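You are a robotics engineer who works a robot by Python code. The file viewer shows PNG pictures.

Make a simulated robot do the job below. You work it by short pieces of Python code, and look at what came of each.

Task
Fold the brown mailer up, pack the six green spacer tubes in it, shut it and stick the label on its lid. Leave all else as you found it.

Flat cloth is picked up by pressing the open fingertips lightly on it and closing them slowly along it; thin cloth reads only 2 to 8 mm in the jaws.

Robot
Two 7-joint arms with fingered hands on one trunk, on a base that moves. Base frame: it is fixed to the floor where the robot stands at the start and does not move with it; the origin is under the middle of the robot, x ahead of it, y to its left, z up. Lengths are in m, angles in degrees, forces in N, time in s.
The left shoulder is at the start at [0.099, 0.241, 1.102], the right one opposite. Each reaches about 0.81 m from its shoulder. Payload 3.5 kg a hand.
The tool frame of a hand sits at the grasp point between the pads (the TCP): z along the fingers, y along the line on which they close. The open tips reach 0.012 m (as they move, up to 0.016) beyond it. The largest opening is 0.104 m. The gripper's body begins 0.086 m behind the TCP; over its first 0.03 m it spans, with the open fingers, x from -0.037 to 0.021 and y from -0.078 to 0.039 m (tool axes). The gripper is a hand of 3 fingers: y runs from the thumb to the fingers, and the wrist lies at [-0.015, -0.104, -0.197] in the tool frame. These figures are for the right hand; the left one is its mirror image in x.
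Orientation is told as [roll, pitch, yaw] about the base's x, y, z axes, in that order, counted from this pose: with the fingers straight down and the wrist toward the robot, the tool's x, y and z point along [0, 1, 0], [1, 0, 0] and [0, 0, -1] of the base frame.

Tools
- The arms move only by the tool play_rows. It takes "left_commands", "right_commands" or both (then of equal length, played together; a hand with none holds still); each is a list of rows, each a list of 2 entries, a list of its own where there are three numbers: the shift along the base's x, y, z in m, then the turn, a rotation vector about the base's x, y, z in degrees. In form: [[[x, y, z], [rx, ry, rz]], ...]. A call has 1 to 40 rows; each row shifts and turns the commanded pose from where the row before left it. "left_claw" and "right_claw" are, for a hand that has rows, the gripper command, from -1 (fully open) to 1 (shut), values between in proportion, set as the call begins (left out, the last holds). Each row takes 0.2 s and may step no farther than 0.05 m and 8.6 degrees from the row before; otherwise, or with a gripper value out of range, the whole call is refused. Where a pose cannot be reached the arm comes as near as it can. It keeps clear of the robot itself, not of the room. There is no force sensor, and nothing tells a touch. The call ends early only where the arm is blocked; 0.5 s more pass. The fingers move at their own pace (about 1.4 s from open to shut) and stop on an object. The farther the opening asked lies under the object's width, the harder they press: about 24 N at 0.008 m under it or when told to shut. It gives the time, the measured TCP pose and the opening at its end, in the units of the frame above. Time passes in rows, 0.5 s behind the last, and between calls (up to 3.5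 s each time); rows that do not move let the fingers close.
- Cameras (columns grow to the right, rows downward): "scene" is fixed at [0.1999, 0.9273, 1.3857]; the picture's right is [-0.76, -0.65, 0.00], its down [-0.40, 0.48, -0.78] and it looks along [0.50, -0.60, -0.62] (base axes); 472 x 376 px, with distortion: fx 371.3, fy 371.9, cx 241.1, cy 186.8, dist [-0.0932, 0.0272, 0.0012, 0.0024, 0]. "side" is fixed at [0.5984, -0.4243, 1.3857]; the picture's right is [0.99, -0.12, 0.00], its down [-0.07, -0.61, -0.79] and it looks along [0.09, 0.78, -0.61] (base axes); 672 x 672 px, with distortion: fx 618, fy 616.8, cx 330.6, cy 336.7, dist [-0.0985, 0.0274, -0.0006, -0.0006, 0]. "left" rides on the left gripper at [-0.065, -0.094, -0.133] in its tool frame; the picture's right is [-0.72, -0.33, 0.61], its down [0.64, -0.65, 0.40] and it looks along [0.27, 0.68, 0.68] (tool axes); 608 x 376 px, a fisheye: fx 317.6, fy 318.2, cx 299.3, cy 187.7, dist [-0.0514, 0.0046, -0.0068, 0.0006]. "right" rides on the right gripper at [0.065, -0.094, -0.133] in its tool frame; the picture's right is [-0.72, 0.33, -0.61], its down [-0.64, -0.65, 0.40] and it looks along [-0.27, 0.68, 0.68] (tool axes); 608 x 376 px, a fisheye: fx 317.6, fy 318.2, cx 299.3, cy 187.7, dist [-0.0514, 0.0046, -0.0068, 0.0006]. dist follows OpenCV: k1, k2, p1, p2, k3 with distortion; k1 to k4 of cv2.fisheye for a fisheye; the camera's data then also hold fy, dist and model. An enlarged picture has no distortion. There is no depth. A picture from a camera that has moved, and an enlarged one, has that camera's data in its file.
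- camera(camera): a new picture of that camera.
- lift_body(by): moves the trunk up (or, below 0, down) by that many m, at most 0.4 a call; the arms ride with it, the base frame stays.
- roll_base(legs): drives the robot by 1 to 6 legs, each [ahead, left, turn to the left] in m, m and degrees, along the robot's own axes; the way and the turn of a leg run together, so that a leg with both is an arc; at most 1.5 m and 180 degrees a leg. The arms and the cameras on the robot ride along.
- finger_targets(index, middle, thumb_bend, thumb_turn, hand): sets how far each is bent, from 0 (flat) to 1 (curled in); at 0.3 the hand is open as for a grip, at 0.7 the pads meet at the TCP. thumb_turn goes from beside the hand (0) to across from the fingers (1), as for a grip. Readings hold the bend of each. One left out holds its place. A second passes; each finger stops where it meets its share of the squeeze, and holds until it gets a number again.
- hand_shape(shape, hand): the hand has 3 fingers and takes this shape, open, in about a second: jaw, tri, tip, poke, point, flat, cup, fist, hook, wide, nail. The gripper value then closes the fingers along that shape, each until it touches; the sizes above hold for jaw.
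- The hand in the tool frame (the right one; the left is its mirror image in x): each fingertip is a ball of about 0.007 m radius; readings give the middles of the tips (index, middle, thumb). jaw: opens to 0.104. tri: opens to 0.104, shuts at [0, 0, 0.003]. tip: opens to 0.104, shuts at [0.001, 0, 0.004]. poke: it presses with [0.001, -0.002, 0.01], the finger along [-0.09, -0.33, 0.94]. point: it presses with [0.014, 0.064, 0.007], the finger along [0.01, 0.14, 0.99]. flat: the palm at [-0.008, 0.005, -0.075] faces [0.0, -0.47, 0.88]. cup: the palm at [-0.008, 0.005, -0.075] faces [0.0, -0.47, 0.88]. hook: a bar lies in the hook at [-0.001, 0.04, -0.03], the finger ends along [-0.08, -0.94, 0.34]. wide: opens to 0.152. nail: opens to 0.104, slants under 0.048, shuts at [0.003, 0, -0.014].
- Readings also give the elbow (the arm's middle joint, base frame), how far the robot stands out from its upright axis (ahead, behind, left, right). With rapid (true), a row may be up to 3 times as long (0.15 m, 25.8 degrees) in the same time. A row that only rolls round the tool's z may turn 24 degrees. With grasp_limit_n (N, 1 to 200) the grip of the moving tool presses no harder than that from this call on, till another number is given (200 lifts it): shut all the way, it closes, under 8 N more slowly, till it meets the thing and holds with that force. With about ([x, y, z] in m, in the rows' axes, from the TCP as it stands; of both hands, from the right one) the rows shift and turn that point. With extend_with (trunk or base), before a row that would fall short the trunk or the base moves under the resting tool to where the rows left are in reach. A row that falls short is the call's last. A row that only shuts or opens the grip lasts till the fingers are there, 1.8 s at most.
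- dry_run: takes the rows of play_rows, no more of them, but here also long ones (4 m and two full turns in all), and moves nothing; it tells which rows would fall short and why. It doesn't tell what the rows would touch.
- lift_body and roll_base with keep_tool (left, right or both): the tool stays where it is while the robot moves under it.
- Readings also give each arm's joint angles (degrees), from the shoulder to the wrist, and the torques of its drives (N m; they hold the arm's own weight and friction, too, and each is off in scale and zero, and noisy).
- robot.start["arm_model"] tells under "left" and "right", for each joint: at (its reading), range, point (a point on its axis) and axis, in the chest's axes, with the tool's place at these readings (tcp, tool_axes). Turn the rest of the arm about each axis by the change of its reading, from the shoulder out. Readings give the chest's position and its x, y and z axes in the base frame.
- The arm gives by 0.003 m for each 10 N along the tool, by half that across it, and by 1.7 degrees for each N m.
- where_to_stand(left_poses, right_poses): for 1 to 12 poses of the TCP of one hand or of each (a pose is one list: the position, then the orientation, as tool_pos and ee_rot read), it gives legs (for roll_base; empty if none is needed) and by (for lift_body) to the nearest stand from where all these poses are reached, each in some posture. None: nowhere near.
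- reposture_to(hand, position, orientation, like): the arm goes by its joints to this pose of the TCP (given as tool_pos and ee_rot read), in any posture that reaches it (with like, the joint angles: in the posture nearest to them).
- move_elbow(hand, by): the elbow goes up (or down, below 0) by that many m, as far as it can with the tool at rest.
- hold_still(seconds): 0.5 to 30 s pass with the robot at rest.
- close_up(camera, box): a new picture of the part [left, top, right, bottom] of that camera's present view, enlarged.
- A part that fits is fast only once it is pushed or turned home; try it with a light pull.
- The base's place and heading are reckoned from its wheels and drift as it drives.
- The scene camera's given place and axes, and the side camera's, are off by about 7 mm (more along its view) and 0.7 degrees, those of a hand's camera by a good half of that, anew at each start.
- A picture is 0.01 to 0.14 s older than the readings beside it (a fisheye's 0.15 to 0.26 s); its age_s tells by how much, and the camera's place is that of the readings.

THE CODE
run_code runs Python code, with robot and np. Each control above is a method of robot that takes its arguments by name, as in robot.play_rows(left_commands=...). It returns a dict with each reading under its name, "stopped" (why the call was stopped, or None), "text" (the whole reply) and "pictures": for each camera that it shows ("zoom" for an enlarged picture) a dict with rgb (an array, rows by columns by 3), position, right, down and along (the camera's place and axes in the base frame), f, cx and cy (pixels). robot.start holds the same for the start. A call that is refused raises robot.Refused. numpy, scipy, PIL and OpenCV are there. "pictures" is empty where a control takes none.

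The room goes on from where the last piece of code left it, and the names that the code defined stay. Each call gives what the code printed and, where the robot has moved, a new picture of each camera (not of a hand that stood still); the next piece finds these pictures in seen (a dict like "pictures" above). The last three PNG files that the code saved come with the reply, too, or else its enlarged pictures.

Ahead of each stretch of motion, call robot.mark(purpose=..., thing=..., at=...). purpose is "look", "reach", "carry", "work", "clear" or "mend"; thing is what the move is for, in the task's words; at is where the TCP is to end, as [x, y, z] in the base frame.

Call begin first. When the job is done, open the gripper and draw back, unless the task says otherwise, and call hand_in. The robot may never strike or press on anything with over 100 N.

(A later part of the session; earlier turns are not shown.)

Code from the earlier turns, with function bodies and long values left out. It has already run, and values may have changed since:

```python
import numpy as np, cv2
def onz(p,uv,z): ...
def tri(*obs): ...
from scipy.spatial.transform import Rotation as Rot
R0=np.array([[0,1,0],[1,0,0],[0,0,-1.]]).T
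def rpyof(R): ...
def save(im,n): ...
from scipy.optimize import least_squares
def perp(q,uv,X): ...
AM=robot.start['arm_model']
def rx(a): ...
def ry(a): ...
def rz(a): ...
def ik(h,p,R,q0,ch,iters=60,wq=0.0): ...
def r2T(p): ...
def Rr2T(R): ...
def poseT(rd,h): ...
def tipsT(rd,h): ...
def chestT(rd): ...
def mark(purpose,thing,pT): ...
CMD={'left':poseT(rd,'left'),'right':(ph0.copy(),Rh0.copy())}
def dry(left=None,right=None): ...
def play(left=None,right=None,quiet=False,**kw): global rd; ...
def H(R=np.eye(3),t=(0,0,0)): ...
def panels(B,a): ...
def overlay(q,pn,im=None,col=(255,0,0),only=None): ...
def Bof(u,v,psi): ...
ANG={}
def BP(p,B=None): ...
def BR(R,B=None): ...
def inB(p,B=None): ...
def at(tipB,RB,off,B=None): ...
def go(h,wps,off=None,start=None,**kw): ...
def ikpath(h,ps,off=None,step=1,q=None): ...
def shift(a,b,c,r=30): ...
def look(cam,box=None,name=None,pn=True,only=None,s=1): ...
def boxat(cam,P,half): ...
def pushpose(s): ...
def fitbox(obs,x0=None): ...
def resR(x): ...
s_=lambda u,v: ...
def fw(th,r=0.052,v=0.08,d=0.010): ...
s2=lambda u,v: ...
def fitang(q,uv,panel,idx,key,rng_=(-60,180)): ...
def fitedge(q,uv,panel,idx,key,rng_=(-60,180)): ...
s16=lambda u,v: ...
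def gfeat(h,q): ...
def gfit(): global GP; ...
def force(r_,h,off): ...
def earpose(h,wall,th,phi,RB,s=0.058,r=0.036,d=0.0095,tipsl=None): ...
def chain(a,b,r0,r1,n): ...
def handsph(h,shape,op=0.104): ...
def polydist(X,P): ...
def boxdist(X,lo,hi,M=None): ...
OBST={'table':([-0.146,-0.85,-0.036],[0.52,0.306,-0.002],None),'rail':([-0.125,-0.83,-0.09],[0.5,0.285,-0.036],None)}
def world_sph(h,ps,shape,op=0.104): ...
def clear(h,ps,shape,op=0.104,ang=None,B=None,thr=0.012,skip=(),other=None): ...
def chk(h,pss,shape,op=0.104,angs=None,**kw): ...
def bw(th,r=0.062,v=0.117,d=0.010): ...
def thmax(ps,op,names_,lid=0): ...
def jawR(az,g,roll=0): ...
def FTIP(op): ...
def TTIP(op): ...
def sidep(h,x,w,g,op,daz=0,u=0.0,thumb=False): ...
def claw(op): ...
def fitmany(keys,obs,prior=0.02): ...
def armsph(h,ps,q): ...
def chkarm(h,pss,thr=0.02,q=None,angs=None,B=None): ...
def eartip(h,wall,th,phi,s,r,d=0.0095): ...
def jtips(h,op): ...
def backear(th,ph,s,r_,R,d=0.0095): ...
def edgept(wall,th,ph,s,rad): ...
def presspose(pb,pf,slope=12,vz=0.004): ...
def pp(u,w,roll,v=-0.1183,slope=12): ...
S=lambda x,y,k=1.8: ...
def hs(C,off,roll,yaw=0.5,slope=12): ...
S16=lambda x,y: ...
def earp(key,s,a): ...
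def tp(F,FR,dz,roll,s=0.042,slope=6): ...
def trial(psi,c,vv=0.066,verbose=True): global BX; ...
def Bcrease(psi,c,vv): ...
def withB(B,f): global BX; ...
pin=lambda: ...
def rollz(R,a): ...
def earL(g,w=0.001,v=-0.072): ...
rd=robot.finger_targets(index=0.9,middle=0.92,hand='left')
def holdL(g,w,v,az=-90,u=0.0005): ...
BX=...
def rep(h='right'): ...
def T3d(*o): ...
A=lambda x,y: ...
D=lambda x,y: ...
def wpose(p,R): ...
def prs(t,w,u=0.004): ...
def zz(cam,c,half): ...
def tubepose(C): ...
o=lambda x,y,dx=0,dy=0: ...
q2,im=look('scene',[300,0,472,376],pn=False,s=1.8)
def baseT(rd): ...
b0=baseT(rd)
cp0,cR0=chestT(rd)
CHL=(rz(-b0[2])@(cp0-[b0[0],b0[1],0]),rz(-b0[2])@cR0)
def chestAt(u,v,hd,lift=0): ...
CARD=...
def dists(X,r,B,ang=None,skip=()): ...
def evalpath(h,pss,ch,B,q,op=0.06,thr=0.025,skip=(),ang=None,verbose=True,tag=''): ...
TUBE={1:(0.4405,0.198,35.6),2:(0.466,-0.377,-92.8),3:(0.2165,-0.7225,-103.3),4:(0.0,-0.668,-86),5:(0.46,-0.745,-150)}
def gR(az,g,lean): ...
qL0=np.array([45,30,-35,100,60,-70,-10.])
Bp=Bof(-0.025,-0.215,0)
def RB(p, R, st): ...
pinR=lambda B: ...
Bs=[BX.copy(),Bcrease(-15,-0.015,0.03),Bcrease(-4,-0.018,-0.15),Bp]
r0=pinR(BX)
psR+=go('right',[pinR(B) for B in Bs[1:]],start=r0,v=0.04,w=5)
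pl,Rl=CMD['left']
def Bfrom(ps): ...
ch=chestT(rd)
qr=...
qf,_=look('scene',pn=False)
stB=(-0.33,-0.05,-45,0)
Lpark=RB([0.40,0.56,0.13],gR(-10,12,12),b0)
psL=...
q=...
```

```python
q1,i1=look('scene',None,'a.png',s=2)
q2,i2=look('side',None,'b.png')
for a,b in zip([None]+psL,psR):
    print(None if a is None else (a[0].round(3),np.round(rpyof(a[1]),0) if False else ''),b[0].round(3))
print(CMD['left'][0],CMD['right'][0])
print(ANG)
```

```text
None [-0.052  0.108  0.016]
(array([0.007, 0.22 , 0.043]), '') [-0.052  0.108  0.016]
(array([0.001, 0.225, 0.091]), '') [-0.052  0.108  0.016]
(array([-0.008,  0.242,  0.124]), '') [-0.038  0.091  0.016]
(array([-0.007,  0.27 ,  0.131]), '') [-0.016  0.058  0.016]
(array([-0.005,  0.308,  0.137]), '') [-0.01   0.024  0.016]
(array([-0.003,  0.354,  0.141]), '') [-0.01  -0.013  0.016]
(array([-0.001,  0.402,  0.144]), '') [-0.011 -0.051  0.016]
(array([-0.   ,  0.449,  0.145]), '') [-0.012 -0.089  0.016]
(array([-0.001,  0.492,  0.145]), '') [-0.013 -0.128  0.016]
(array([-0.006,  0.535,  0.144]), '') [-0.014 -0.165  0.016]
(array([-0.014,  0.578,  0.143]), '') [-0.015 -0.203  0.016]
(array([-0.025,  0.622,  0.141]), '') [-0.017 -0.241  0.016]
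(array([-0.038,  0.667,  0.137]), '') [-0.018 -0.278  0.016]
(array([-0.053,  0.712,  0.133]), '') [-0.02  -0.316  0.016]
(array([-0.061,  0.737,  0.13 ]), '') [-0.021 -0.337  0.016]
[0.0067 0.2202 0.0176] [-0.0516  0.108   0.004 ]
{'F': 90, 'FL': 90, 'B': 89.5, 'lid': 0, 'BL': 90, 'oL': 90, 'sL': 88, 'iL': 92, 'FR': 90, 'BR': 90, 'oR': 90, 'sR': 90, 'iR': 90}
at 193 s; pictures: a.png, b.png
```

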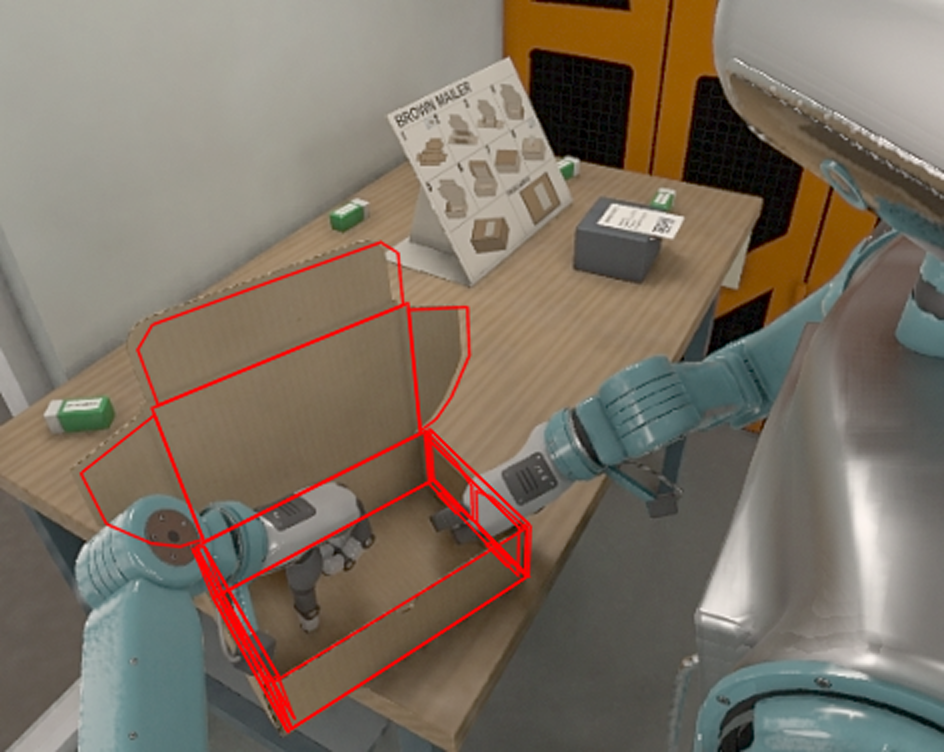

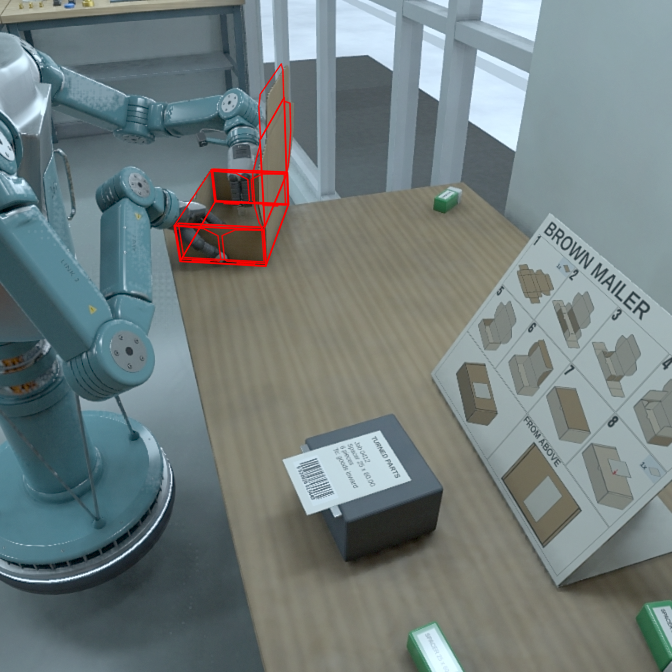

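```python
mark('carry','brown mailer',psR[-1][0])
play(left=psL,right=psR,left_claw=claw(0.06))
BX=Bp
print(rd['t'])
q1,i1=look('scene',None,'a.png',s=2)
q2,i2=look('side',None,'b.png')
```

```text
left T [-0.0612  0.7357  0.1297] err [-0.1 -1.4 -0.3] rot [-0.2  0.1 -0.1] w 0.0588 q [53, 124, -66, 116, 131, -14, -43]
   tips [[-0.026, 0.7221, 0.132], [-0.0231, 0.738, 0.136], [-0.0973, 0.7449, 0.1197]] bend [0.47, 0.47, 0.49, 1.0] tq [1.24, 9.7, 5.38, -1.25, 0.08, 0.62, 0.12]
right T [-0.0201 -0.3357  0.0176] err [0.9 0.8 1.1] rot [ 0.   0.4 -0.4] w 0.0109 q [50, 95, -67, 84, 162, -52, -155]
   tips [[-0.0215, -0.3219, 0.012], [-0.0115, -0.3235, 0.0229], [-0.0207, -0.3413, 0.0144]] bend [0.66, 0.68, 0.68, 1.0] tq [3.5, 13.66, 4.27, -1.71, 0.2, 0.1, -0.2]
197.3
at 197 s; pictures: scene, right, left, side, a.png, b.png
```

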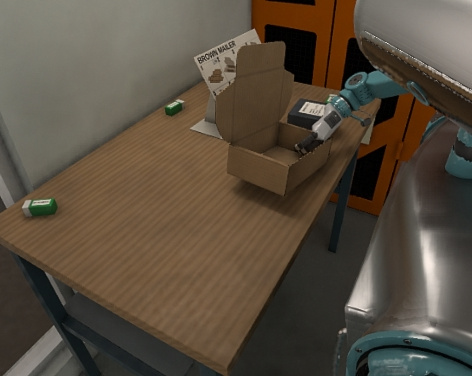

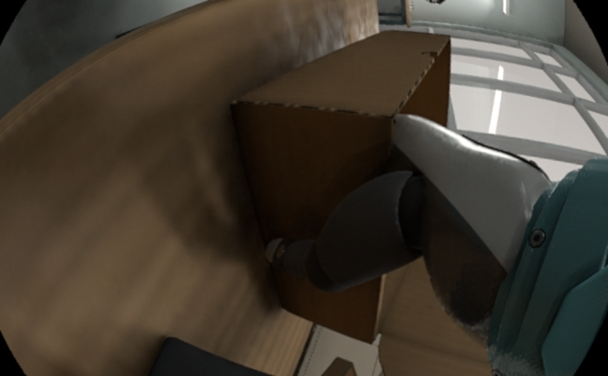

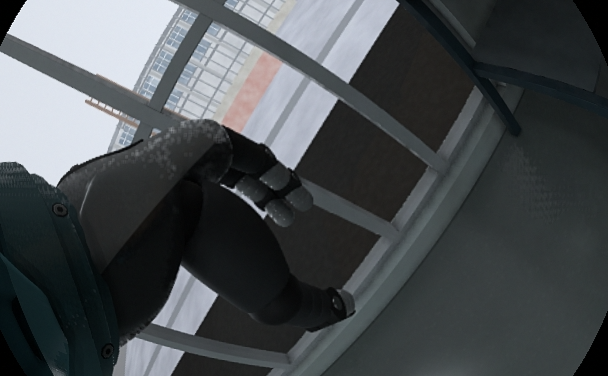

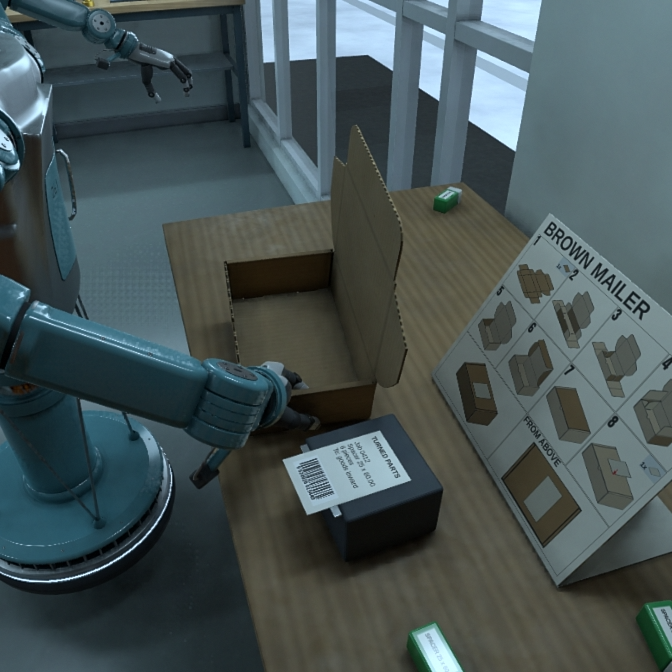

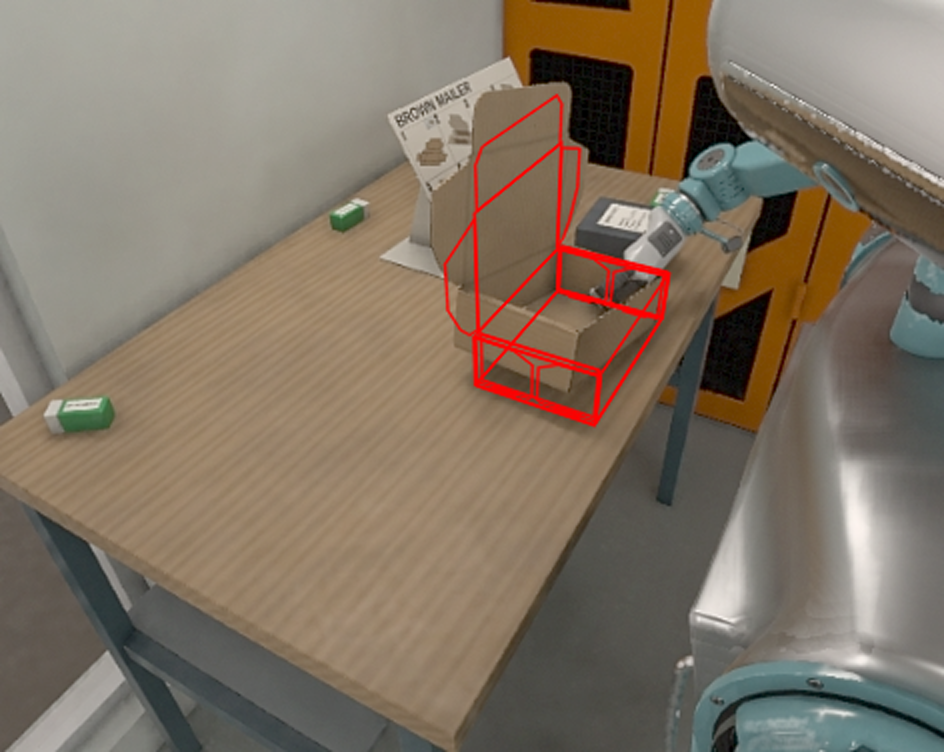

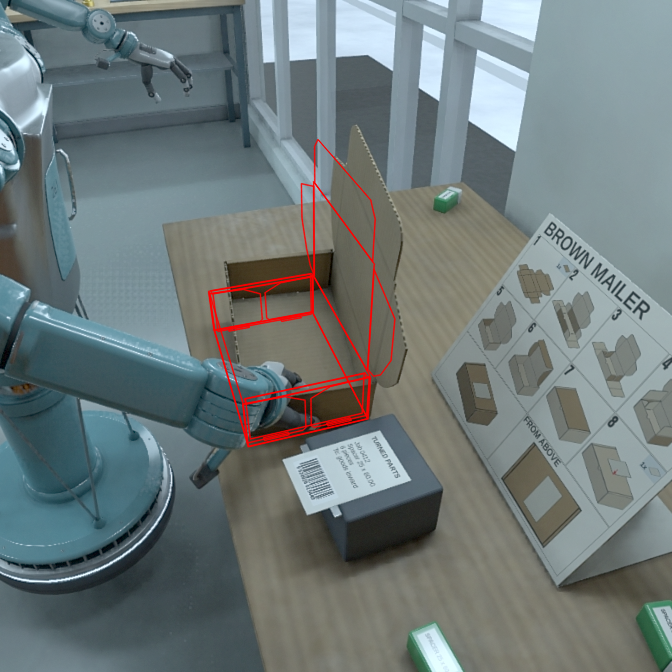

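```python
qa,ia=look('scene',[190,30,370,210],'a.png',pn=False)
qb,ib=look('side',[190,215,430,455],'b.png',pn=False)
print(ia.shape,ib.shape)
```

```text
(376, 472, 3) (672, 672, 3)
at 197 s; pictures: a.png, b.png
```

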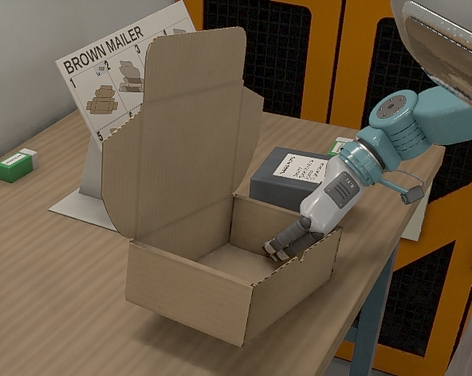

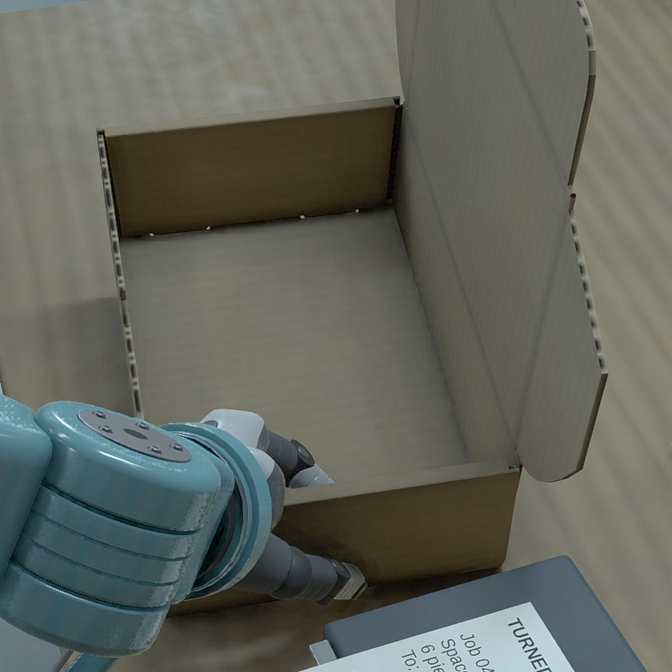

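```python
def fit6(obs,B0):
    f=lambda x:H(Rot.from_rotvec(x[3:]).as_matrix()@B0[:3,:3],B0[:3,3]+x[:3])
    s=least_squares(lambda x:np.concatenate([perp(q,uv,BP(P,f(x))) for q,uv,P in obs])*1000,np.zeros(6))
    B=f(s.x); print('pos',B[:3,3],'euler xyz',Rot.from_matrix(B[:3,:3]).as_euler('xyz',degrees=True),'rms',np.sqrt(2*s.cost/len(obs)).round(2)); return B
a_,b_,t_,m_=0.08,0.1275,0.0745,-0.0015
obs=[(qb,(98,130),(-a_,b_,t_)),(qb,(399,96),(a_,b_,t_)),(qb,(521,468),(a_,-b_,t_)),(qb,(505,568),(a_,-b_,m_)),(qb,(120,237),(-.078,.1165,0)),(qb,(392,207),(.078,.1165,0)),
(qa,(252,286),(-a_,b_,t_)),(qa,(243,347),(-a_,b_,m_)),(qa,(129,241),(a_,b_,t_)),(qa,(126,300),(a_,b_,m_)),(qa,(343,229),(-a_,-b_,t_)),(qa,(331,282),(-a_,-b_,m_))]
B6=fit6(obs,Bp)
for c in [(-a_,b_,m_),(a_,b_,m_),(a_,-b_,m_),(-a_,-b_,m_)]: print(BP(c,B6))
print([inB(t,B6).round(4) for t in tipsT(rd,'right')])
print(force(rd,'right',np.zeros(3)))
save(overlay(qa,panels(B6,ANG)),'a.png');save(overlay(qb,panels(B6,ANG)),'b.png')
```

```text
pos [-0.0075 -0.2067  0.0225] euler xyz [11.9854 -0.4773 -5.9844] rms 2.23
[-0.0742 -0.074   0.0468]
[ 0.0849 -0.0906  0.0481]
[ 0.0593 -0.3388 -0.0048]
[-0.0998 -0.3221 -0.0061]
[array([-0.002 , -0.1157,  0.0139]), array([ 0.0082, -0.114 ,  0.0246]), array([ 0.0009, -0.134 ,  0.0201])]
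(array([-3.7, -4.2,  1.9]), array([-0.97,  3.71, -0.83, -1.22, -0.36,  0.22, -0.17]))
at 197 s; pictures: a.png, b.png
```

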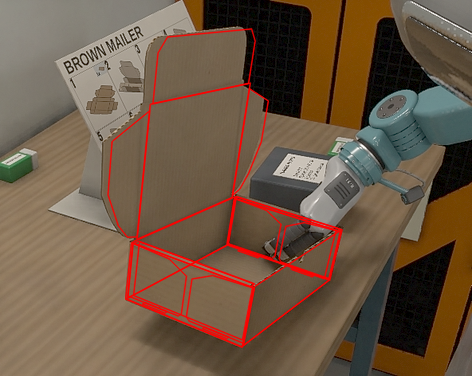

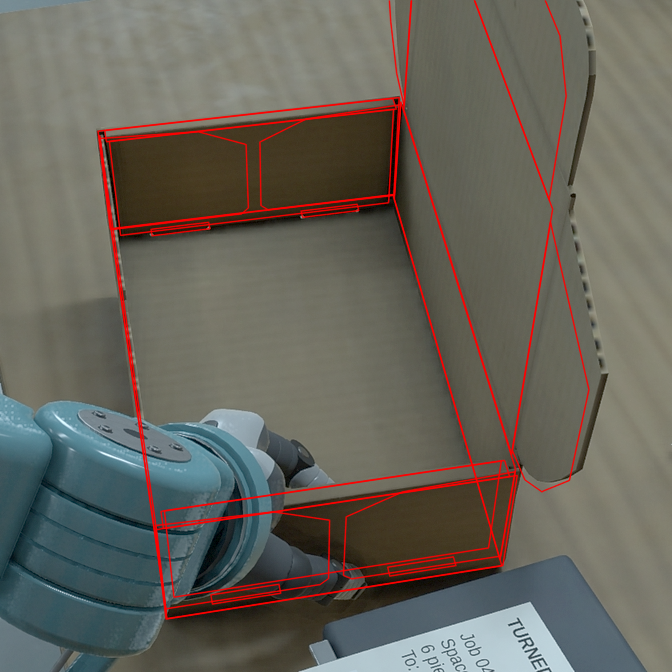

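```python
E=(BP((a_,-b_,m_),B6)+BP((-a_,-b_,m_),B6))/2; E[2]=-0.002
Rd=rz(5.5)@Rot.from_rotvec(B6[:3,0]*np.radians(-11.8)).as_matrix()
p0,R0_=CMD['right']
pd=(E+Rd@(p0-E)+[-0.002,-0.002,0],Rd@R0_)
print(pd[0],pd[0]-p0)
ps1=go('right',[pd],n=4)
Bn=H(Rd@B6[:3,:3],E+Rd@(B6[:3,3]-E)+[-0.002,-0.002,0.003]); print(Bn[:3,3],Rot.from_matrix(Bn[:3,:3]).as_euler('xyz',degrees=True))
Bn=Bof(Bn[0,3],Bn[1,3],-0.5)
# lift out
w1=(pd[0]+[-0.004,0,0.05],pd[1]); w2=(pd[0]+[-0.012,0,0.095],pd[1]); w3=(pd[0]+[-0.05,-0.01,0.16],pd[1])
ps2=go('right',[w1,w2,w3],start=pd)
q,_,_=evalpath('right',ps1,chestT(rd),Bn,rd['right_joint angles'],op=0.012)
q,_,_=evalpath('right',ps2,chestT(rd),Bn,q,op=0.032)
dry(right=ps1+ps2)
print(stB)
```

```text
[-0.0224 -0.3346  0.0174] [-0.0014  0.0019  0.0009]
[-0.0212 -0.2056 -0.0005] [ 0.1854 -0.4773 -0.4844]
 q [51.0, 96.0, -64.0, 90.0, 146.0, -49.0, -150.0] e 0.0 wr [-0.128 -0.418  0.196] el [-0.37 -0.36  0.31] reach 0.45 {'base': (0, 'index', 3), 'F': (-3, 'palm', 3), 'oR': (-6, 'palm', 0), 'sR': (-11, 'palm', 1), 'iR': (-11, 'palm', 1), 'table': (2, 'index', 3)}
 q [62.0, 114.0, -56.0, 98.0, 146.0, -66.0, -137.0] e 0.0 wr [-0.178 -0.428  0.356] el [-0.44 -0.34  0.38] reach 0.424 {'base': (15, 'index', 0), 'F': (6, 'index', 0), 'oR': (7, 'index', 1), 'sR': (0, 'index', 1), 'iR': (-1, 'index', 1), 'table': (19, 'index', 0)}
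DRY: every row is in reach
right fingertips at the last pose, as now bent (base frame): [[0.586, 0.132, 0.971], [0.596, 0.135, 0.982], [0.593, 0.114, 0.978]]
(-0.33, -0.05, -45, 0)
at 197 s; pictures: scene, side
```

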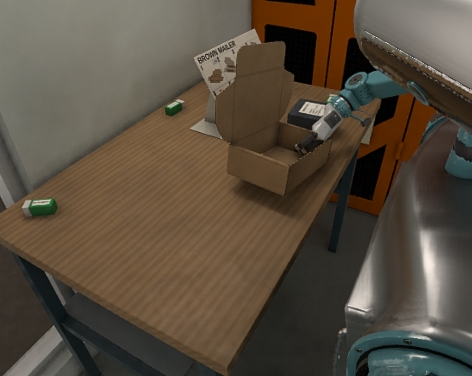

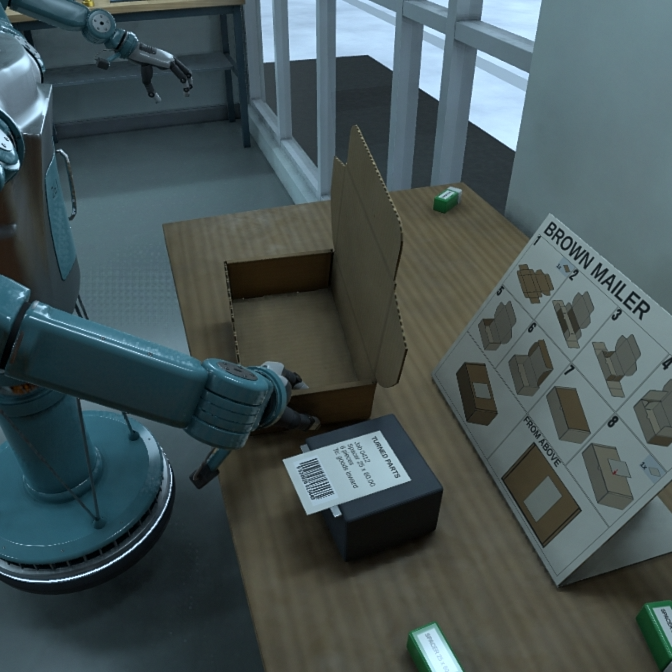

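```python
mark('carry','brown mailer',pd[0])
play(right=ps1)
mark('clear','brown mailer',w3[0])
play(right=[CMD['right']],right_claw=claw(0.034))
BX=Bn
qa,ia=look('scene',[190,30,370,210],'a.png',pn=True)
qb,ib=look('side',[190,215,430,455],'b.png',pn=True)
```

```text
right T [-0.0215 -0.3341  0.0168] err [ 0.9  0.5 -0.6] rot [ 0.1  0.1 -0.3] w 0.0109 q [49, 97, -62, 90, 146, -48, -149]
   tips [[-0.0253, -0.3231, 0.0095], [-0.0142, -0.3203, 0.0194], [-0.0214, -0.3413, 0.0155]] bend [0.66, 0.68, 0.68, 1.0] tq [3.37, 13.38, 4.4, -0.78, 0.36, 0.03, -0.11]
right T [-0.0215 -0.3366  0.0212] err [ 0.9 -1.9  3.8] rot [ 0.2 -0.  -0.4] w 0.0384 q [49, 97, -62, 90, 146, -48, -150]
   tips [[-0.0273, -0.3085, 0.0097], [-0.0139, -0.3115, 0.02], [-0.017, -0.3609, 0.0237]] bend [0.53, 0.57, 0.56, 1.0] tq [1.64, 9.43, 2.53, 0.73, 0.01, -0.56, -0.02]
at 200 s; pictures: scene, right, side, a.png, b.png
```

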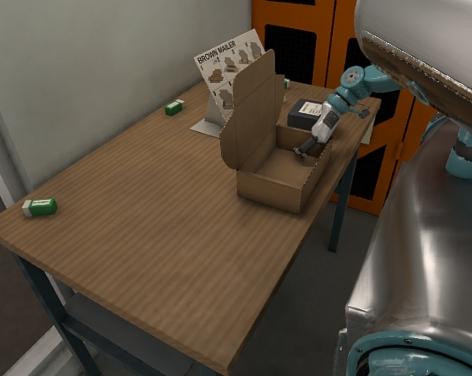

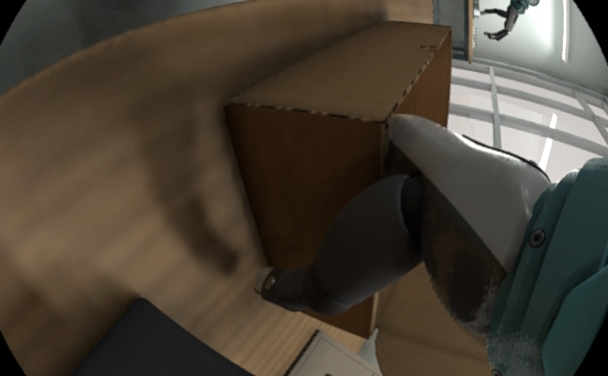

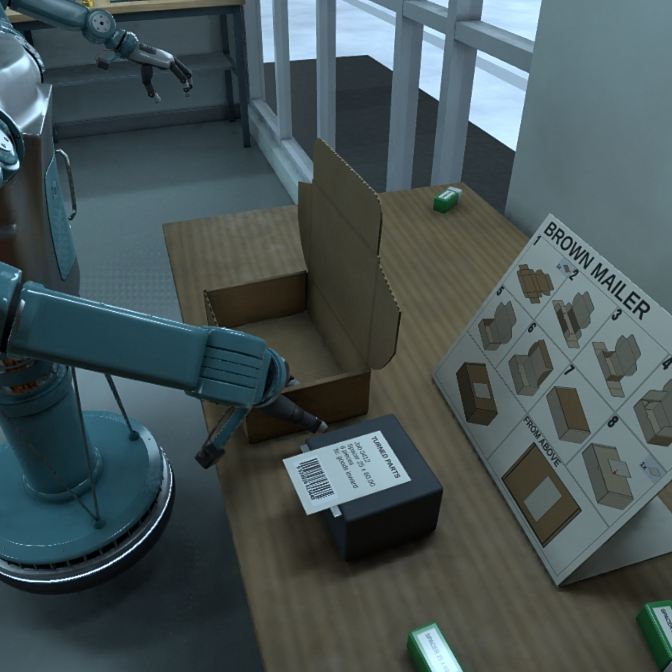

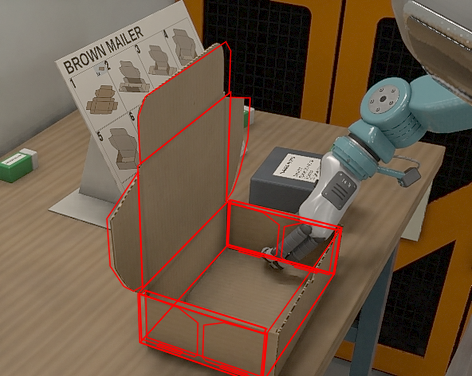

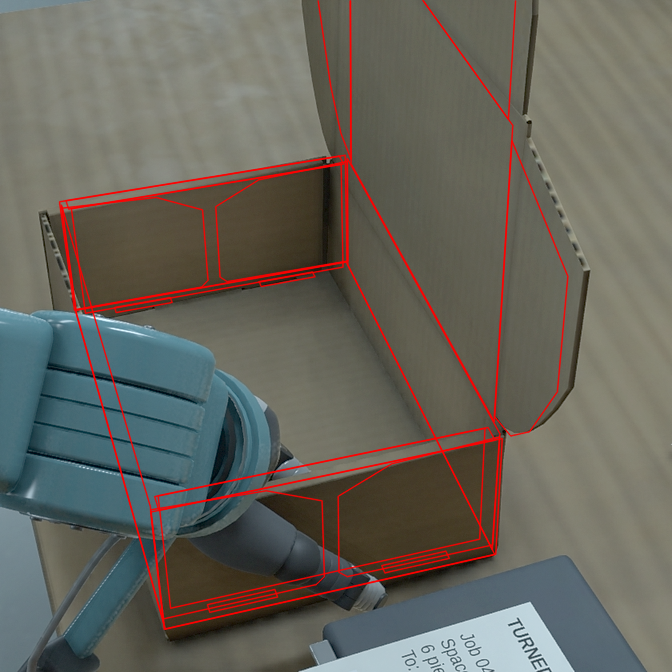

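```python
p0,Rr_=CMD['right']
ps2=go('right',[(p0+[-0.003,-0.001,0.05],Rr_),(p0+[-0.01,-0.001,0.095],Rr_),(p0+[-0.05,-0.01,0.16],Rr_)])
play(right=ps2)
qa,ia=look('scene',[190,30,370,230],'a.png',pn=False)
qb,ib=look('side',[190,215,430,455],'b.png',pn=False)
```

```text
right T [-0.0725 -0.3445  0.1767] err [-0.1  0.2 -0.7] rot [-0.   0.  -0.2] w 0.0358 q [61, 114, -56, 98, 147, -66, -137]
   tips [[-0.0766, -0.3223, 0.1653], [-0.065, -0.3193, 0.1754], [-0.0679, -0.3688, 0.1793]] bend [0.57, 0.57, 0.56, 1.0] tq [1.36, 9.78, 5.1, -2.02, 0.56, -0.01, -0.05]
at 202 s; pictures: scene, right, side, a.png, b.png
```

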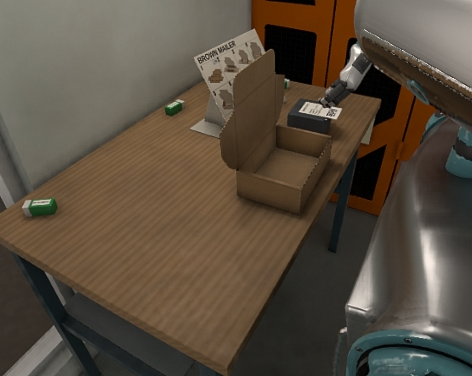

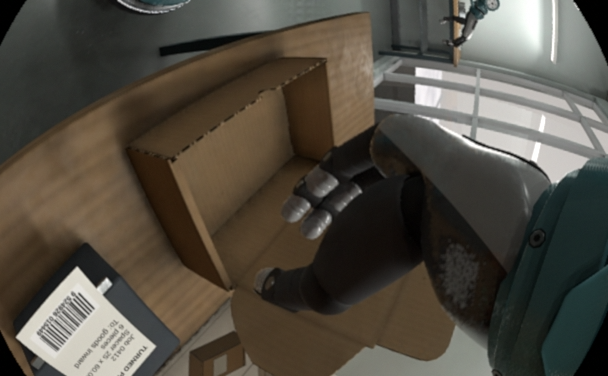

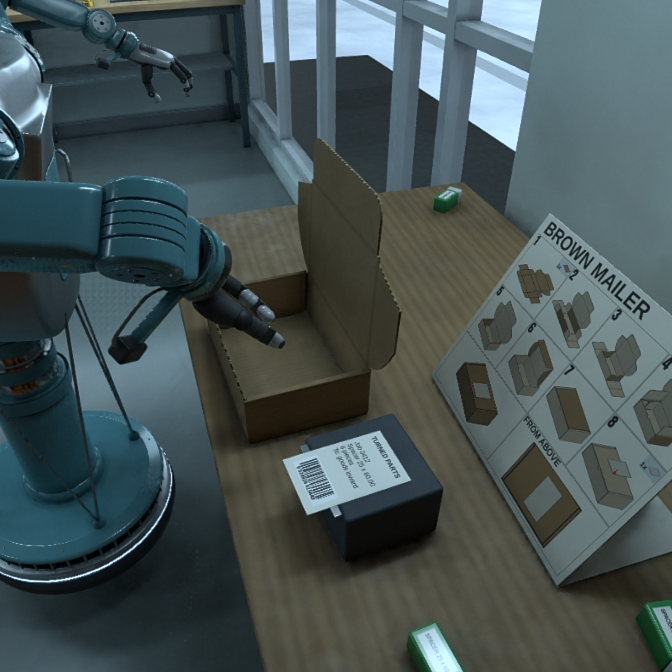

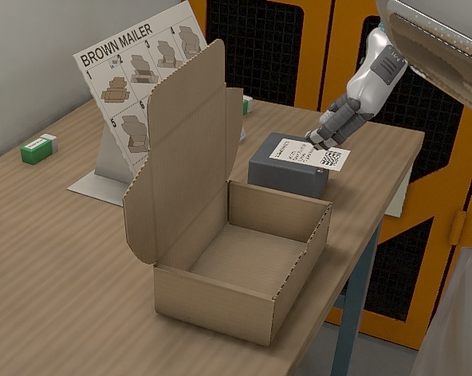

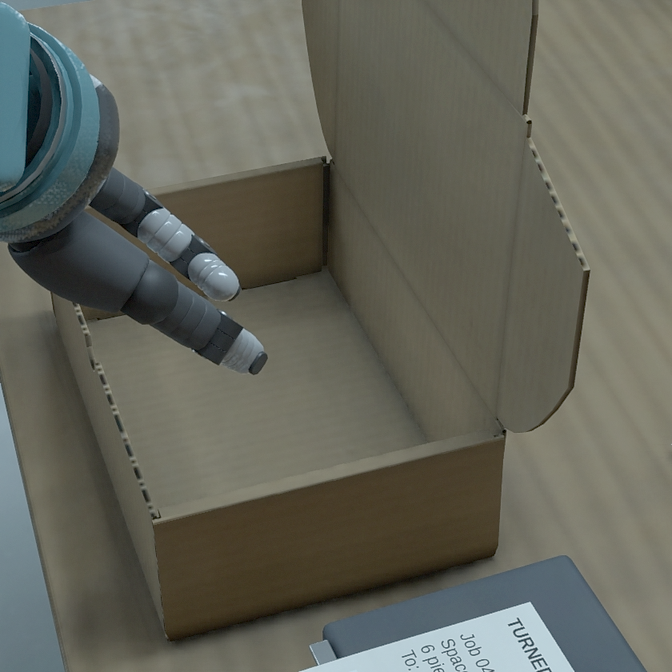

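```python
obs=[(qb,(153,521),(-a_,-b_,t_)),(qb,(168,641),(-a_,-b_,m_)),(qb,(505,433),(a_,-b_,t_)),(qb,(497,555),(a_,-b_,m_)),(qb,(326,157),(a_,b_,t_)),(qb,(326,268),(.078,.1165,0)),
(qa,(275,300),(-a_,b_,t_)),(qa,(269,347),(-a_,b_,m_)),(qa,(154,267),(a_,b_,t_)),(qa,(155,311),(a_,b_,m_)),(qa,(333,203),(-a_,-b_,t_))]
fit6(obs,Bn)
BX=fitbox(obs)
def twist(a,b):
    d=(rz(-a[2])@np.array([b[0]-a[0],b[1]-a[1],0]))[:2]; th=np.radians(b[2]-a[2])
    V=np.eye(2) if abs(th)<1e-6 else np.array([[np.sin(th),-(1-np.cos(th))],[1-np.cos(th),np.sin(th)]])/th
    v=np.linalg.solve(V,d); return [float(v[0]),float(v[1]),float(b[2]-a[2])]
def along(a,leg,s):
    th=np.radians(leg[2])*s
    V=np.eye(2)*s if abs(th)<1e-6 else np.array([[np.sin(th),-(1-np.cos(th))],[1-np.cos(th),np.sin(th)]])/np.radians(leg[2])
    d=rz(a[2])[:2,:2]@V@np.array(leg[:2]); return (a[0]+d[0],a[1]+d[1],a[2]+leg[2]*s)
def simdrive(a,legs,poses=None,qs=None,op=0.06,thr=0.05):
    poses=poses or {h:poseT(rd,h) for h in('left','right')}; qs=qs or {h:rd[h+'_joint angles'] for h in poses}
    sts=[]; c=a
    for leg in legs:
        sts+=[along(c,leg,s) for s in np.linspace(0,1,11)]; c=sts[-1]
    for h,(p,R) in poses.items():
        pl=rz(-a[2])@(p-[a[0],a[1],0]); Rl=rz(-a[2])@R; W={}
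        for i,st in enumerate(sts):
            q,w,e=evalpath(h,[RB(pl,Rl,st)],chestAt(*st),BX,qs[h],op=op,thr=thr,verbose=False)
            for k,v in w.items():
                if v[0]<W.get(k,(9,))[0]: W[k]=(round(v[0],3),v[1],i)
        print(h,'ends',RB(pl,Rl,sts[-1])[0].round(3),W)
    print('max u',max(s[0] for s in sts))
a=baseT(rd); print(a); leg=twist(a,stB); print(leg)
simdrive(a,[leg])
print(TUBE)
save(overlay(qa,panels(BX,ANG)),'a.png');save(overlay(qb,panels(BX,ANG)),'b.png')
```

```text
pos [-0.0268 -0.2076  0.0005] euler xyz [ 0.2733 -0.1892  2.2155] rms 1.72
box [-0.0268 -0.208   2.1933] rms mm 1.86
(np.float64(-0.47118089055223106), np.float64(0.18453534695309767), -1.0392636200483392)
[0.2271846822074308, -0.16466049970507293, -43.96073637995166]
left ends [0.348 0.062 0.13 ] {}
right ends [-0.41  -0.708  0.177] {}
max u -0.33
{1: (0.4405, 0.198, 35.6), 2: (0.466, -0.377, -92.8), 3: (0.2165, -0.7225, -103.3), 4: (0.0, -0.668, -86), 5: (0.46, -0.745, -150)}
at 202 s; pictures: a.png, b.png
```

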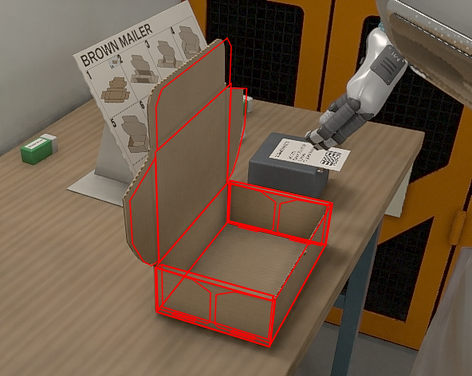

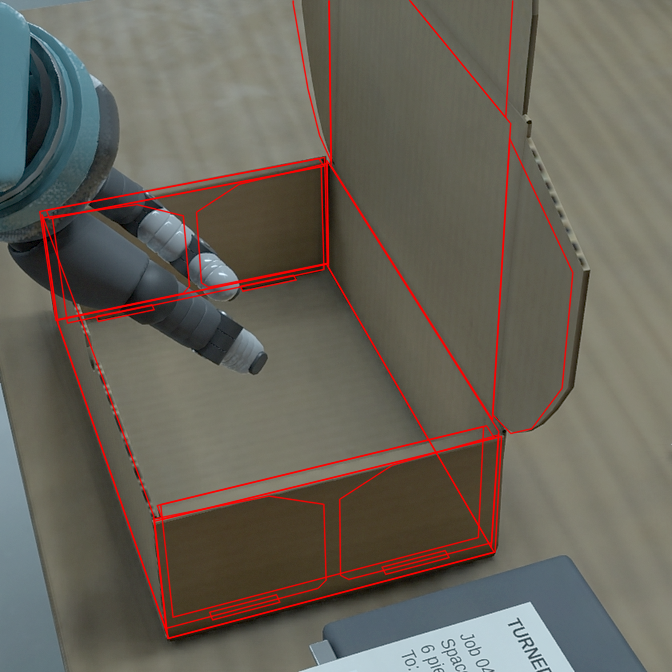

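```python
ANG['lid']=-2.5
def atstand(h,st,a=None,pose_=None):
    a=a or baseT(rd); p,R=pose_ or CMD[h]
    return RB(rz(-a[2])@(p-[a[0],a[1],0]),rz(-a[2])@R,st)
def tubeP(k,w=0.018,s=0.0):
    u,v,ax=TUBE[k]; return np.array([u,v,w])+s*np.array([np.cos(np.radians(ax)),np.sin(np.radians(ax)),0])
chB=chestAt(*stB)
s0=atstand('left',stB)
for lean in (15,22,30):
    print('lean',lean)
    Rg=gR(-54.4,12,lean); pg=tubeP(1)
    ps=go('left',[(pg+[-0.012,-0.008,0.07],Rg),(pg,Rg)],start=s0)
    q,_,_=evalpath('left',ps,chB,BX,rd['left_joint angles'],op=0.06,tag='pick1')
    Rp=BR(gR(-90,12,lean)); pp=BP([-0.03,-0.07,0.021])
    ps=go('left',[(pg+[-0.01,-0.005,0.06],Rg),(np.array([0.12,0.16,0.14]),gR(-70,12,lean)),(BP([-0.05,0.17,0.15]),Rp),(pp+[-0.01,0.01,0.11],Rp),(pp,Rp)],start=(pg,Rg))
    q,_,_=evalpath('left',ps,chB,BX,q,op=0.03,tag='place1'); print(len(ps))
    for l2 in (-30,-40):
        Rg2=gR(-3,10,l2); pg2=tubeP(2,s=-0.01)
        ps=go('left',[(pp+[-0.01,0.01,0.11],Rp),(BP([-0.04,0.2,0.15]),gR(-65,12,0)),(np.array([0.15,0.06,0.15]),gR(-35,12,-15)),(np.array([0.36,-0.1,0.12]),gR(-10,10,l2)),(pg2+[-0.01,0.04,0.06],Rg2),(pg2,Rg2)],start=(pp,Rp))
        q2,_,_=evalpath('left',ps,chB,BX,q,op=0.05,tag='pick2 %d'%l2); print(len(ps))
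```

```text
lean 15
pick1 q [99.0, 107.0, -112.0, 72.0, 152.0, -32.0, -91.0] e 0.0 wr [0.333 0.297 0.187] el [0.07 0.31 0.29] reach 0.503 {'table': (3, 'thumb', 6)}
place1 q [-65.0, 146.0, 53.0, 143.0, 12.0, -89.0, 95.0] e 0.5807 wr [-0.012 -0.156  0.212] el [ 0.2  -0.03  0.34] reach 0.24 {'F': (11, 'index', 26), 'oR': (6, 'middle', 26), 'sR': (0, 'middle', 26), 'iR': (-2, 'middle', 26), 'base': (5, 'thumb', 26), 'lid': (-25, 'fore', 26), 'tuck': (-36, 'fore', 26), 'dL': (-6, 'fore', 26), 'table': (9, 'thumb', 26)}
27
pick2 -30 q [73.0, -18.0, 61.0, 70.0, -163.0, 45.0, 171.0] e 0.4006 wr [ 0.323 -0.217  0.181] el [ 0.05 -0.18  0.17] reach 0.507 {'F': (17, 'index', 0), 'lid': (-51, 'upper', 26), 'tuck': (-36, 'fore', 1), 'dL': (-46, 'upper', 25), 'oR': (5, 'middle', 0), 'sR': (-2, 'middle', 0), 'iR': (-2, 'middle', 0), 'table': (-7, 'upper', 19), 'B': (-45, 'upper', 25), 'oL': (-41, 'upper', 24), 'sL': (-42, 'upper', 25), 'base': (19, 'upper', 23), 'iL': (-40, 'upper', 25), 'card_face': (6, 'cam', 30)}
34
pick2 -40 q [72.0, -16.0, 65.0, 65.0, -163.0, 42.0, 171.0] e 0.4006 wr [ 0.331 -0.212  0.151] el [ 0.05 -0.18  0.16] reach 0.52 {'F': (17, 'index', 0), 'lid': (-52, 'upper', 26), 'tuck': (-36, 'fore', 1), 'dL': (-46, 'upper', 22), 'oR': (5, 'middle', 0), 'sR': (-2, 'middle', 0), 'iR': (-2, 'middle', 0), 'table': (-9, 'upper', 19), 'rail': (24, 'upper', 19), 'B': (-35, 'upper', 25), 'oL': (-31, 'upper', 23), 'sL': (-30, 'upper', 24), 'iL': (-29, 'upper', 24), 'card_face': (11, 'cam', 30)}
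34
lean 22
pick1 q [102.0, 110.0, -113.0, 79.0, 145.0, -25.0, -90.0] e 0.0 wr [0.316 0.285 0.182] el [0.06 0.31 0.29] reach 0.484 {'table': (3, 'thumb', 6)}
place1 q [-13.0, -13.0, -40.0, 143.0, -23.0, -77.0, -39.0] e 0.4996 wr [-0.114 -0.149  0.172] el [-0.23  0.07  0.03] reach 0.239 {'F': (3, 'index', 26), 'oR': (6, 'middle', 26), 'sR': (0, 'middle', 26), 'iR': (-2, 'middle', 26), 'base': (5, 'thumb', 26), 'oL': (20, 'fore', 26), 'sL': (22, 'fore', 26), 'iL': (23, 'fore', 26), 'table': (9, 'thumb', 26)}
27
pick2 -30 q [-65.0, 146.0, 40.0, 57.0, 48.0, -27.0, 135.0] e 0.3157 wr [ 0.368 -0.215  0.221] el [ 0.2  -0.02  0.34] reach 0.537 {'F': (9, 'fore', 2), 'oL': (8, 'fore', 2), 'sL': (12, 'fore', 2), 'iL': (14, 'fore', 2), 'oR': (5, 'middle', 0), 'sR': (-2, 'middle', 0), 'iR': (-2, 'middle', 0), 'table': (-11, 'upper', 1), 'card_face': (6, 'cam', 30)}
34
pick2 -40 q [-65.0, 146.0, 37.0, 60.0, 25.0, -22.0, 164.0] e 0.3157 wr [ 0.361 -0.21   0.204] el [ 0.2  -0.02  0.33] reach 0.531 {'F': (9, 'fore', 2), 'oL': (8, 'fore', 2), 'sL': (12, 'fore', 2), 'iL': (14, 'fore', 2), 'oR': (5, 'middle', 0), 'sR': (-2, 'middle', 0), 'iR': (-2, 'middle', 0), 'table': (-11, 'upper', 1), 'card_face': (11, 'cam', 30)}
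34
lean 30
pick1 q [104.0, 113.0, -115.0, 86.0, 136.0, -16.0, -89.0] e 0.0 wr [0.298 0.272 0.174] el [0.05 0.32 0.29] reach 0.465 {'table': (4, 'thumb', 6)}
place1 q [169.0, 146.0, 127.0, 143.0, 152.0, 95.0, 158.0] e 0.5299 wr [-0.12  -0.048  0.085] el [-0.05  0.22  0.05] reach 0.24 {'F': (-6, 'index', 26), 'oR': (6, 'middle', 26), 'sR': (0, 'middle', 26), 'iR': (-2, 'middle', 26), 'base': (6, 'thumb', 26), 'oL': (-6, 'fore', 26), 'sL': (-6, 'fore', 26), 'iL': (2, 'fore', 26), 'table': (3, 'upper', 26)}
27
pick2 -30 q [-65.0, 146.0, 40.0, 57.0, 48.0, -27.0, 135.0] e 0.453 wr [ 0.368 -0.215  0.221] el [ 0.2  -0.02  0.34] reach 0.537 {'F': (-5, 'fore', 6), 'oL': (-15, 'fore', 5), 'sL': (-15, 'fore', 5), 'iL': (-7, 'fore', 5), 'oR': (5, 'middle', 0), 'sR': (-2, 'middle', 0), 'iR': (-2, 'middle', 0), 'table': (3, 'upper', 0), 'card_face': (6, 'cam', 30)}
34
pick2 -40 q [-65.0, 146.0, 37.0, 60.0, 25.0, -22.0, 164.0] e 0.453 wr [ 0.361 -0.21   0.204] el [ 0.2  -0.02  0.33] reach 0.531 {'F': (-5, 'fore', 6), 'oL': (-15, 'fore', 5), 'sL': (-15, 'fore', 5), 'iL': (-7, 'fore', 5), 'oR': (5, 'middle', 0), 'sR': (-2, 'middle', 0), 'iR': (-2, 'middle', 0), 'table': (3, 'upper', 0), 'card_face': (11, 'cam', 30)}
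34
at 202 s; pictures: none, as the robot has not moved
```

```python
def reachs(h,pss,ch):
    sh=ik(h,pss[0][0],pss[0][1],rd[h+'_joint angles'],ch,iters=1)[2][1]
    wo=np.array([0.015 if h=='left' else -0.015,-0.104,-0.197])
    return np.array([np.linalg.norm(p+R@wo-sh) for p,R in pss])
def t1paths(st,lean,g=12,slot=(-0.028,-0.064)):
    s0=atstand('left',st)
    Rg=gR(-54.4,g,lean); pg=tubeP(1)
    a=go('left',[(pg+[-0.03,-0.02,0.07],Rg),(pg,Rg)],start=s0)
    Rp=BR(gR(-90,g,lean)); pp=BP([slot[0],slot[1],0.021])
    b=go('left',[(pg+[-0.02,-0.01,0.05],Rg),(np.array([0.10,0.08,0.12]),gR(-65,g,lean)),(BP([-0.025,0.15,0.125]),gR(-80,g,lean)),(pp+[-0.006,0.02,0.08],Rp),(pp,Rp)],start=(pg,Rg))
    return a,b
for v in (0.05,0.1,0.15,0.2):
  for hd in (0,-10,-20,-30):
    st=(-0.34,v,hd,0); ch=chestAt(*st); out=[]
    for lean in (20,30):
        a,b=t1paths(st,lean); r=reachs('left',a+b,ch); out.append((r.min().round(3),r.max().round(3)))
    print(st,[(float(x),float(y)) for x,y in out],atstand('left',st)[0].round(2))
```

```text
(-0.34, 0.05, 0, 0) [(0.215, 0.576), (0.205, 0.556)] [0.06 0.61 0.13]
(-0.34, 0.05, -10, 0) [(0.173, 0.537), (0.166, 0.517)] [0.15 0.53 0.13]
(-0.34, 0.05, -20, 0) [(0.13, 0.503), (0.123, 0.483)] [0.23 0.44 0.13]
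(-0.34, 0.05, -30, 0) [(0.087, 0.478), (0.079, 0.456)] [0.29 0.33 0.13]
(-0.34, 0.1, 0, 0) [(0.254, 0.578), (0.246, 0.56)] [0.06 0.66 0.13]
(-0.34, 0.1, -10, 0) [(0.213, 0.537), (0.206, 0.519)] [0.15 0.58 0.13]
(-0.34, 0.1, -20, 0) [(0.17, 0.501), (0.165, 0.482)] [0.23 0.49 0.13]
(-0.34, 0.1, -30, 0) [(0.125, 0.472), (0.124, 0.452)] [0.29 0.38 0.13]
(-0.34, 0.15, 0, 0) [(0.28, 0.585), (0.274, 0.568)] [0.06 0.71 0.13]
(-0.34, 0.15, -10, 0) [(0.254, 0.543), (0.25, 0.526)] [0.15 0.63 0.13]
(-0.34, 0.15, -20, 0) [(0.213, 0.504), (0.209, 0.493)] [0.23 0.54 0.13]
(-0.34, 0.15, -30, 0) [(0.169, 0.472), (0.166, 0.46)] [0.29 0.43 0.13]
(-0.34, 0.2, 0, 0) [(0.269, 0.601), (0.263, 0.598)] [0.06 0.76 0.13]
(-0.34, 0.2, -10, 0) [(0.294, 0.573), (0.289, 0.572)] [0.15 0.68 0.13]
(-0.34, 0.2, -20, 0) [(0.256, 0.541), (0.254, 0.542)] [0.23 0.59 0.13]
(-0.34, 0.2, -30, 0) [(0.212, 0.506), (0.212, 0.509)] [0.29 0.48 0.13]
at 202 s; pictures: none, as the robot has not moved
```

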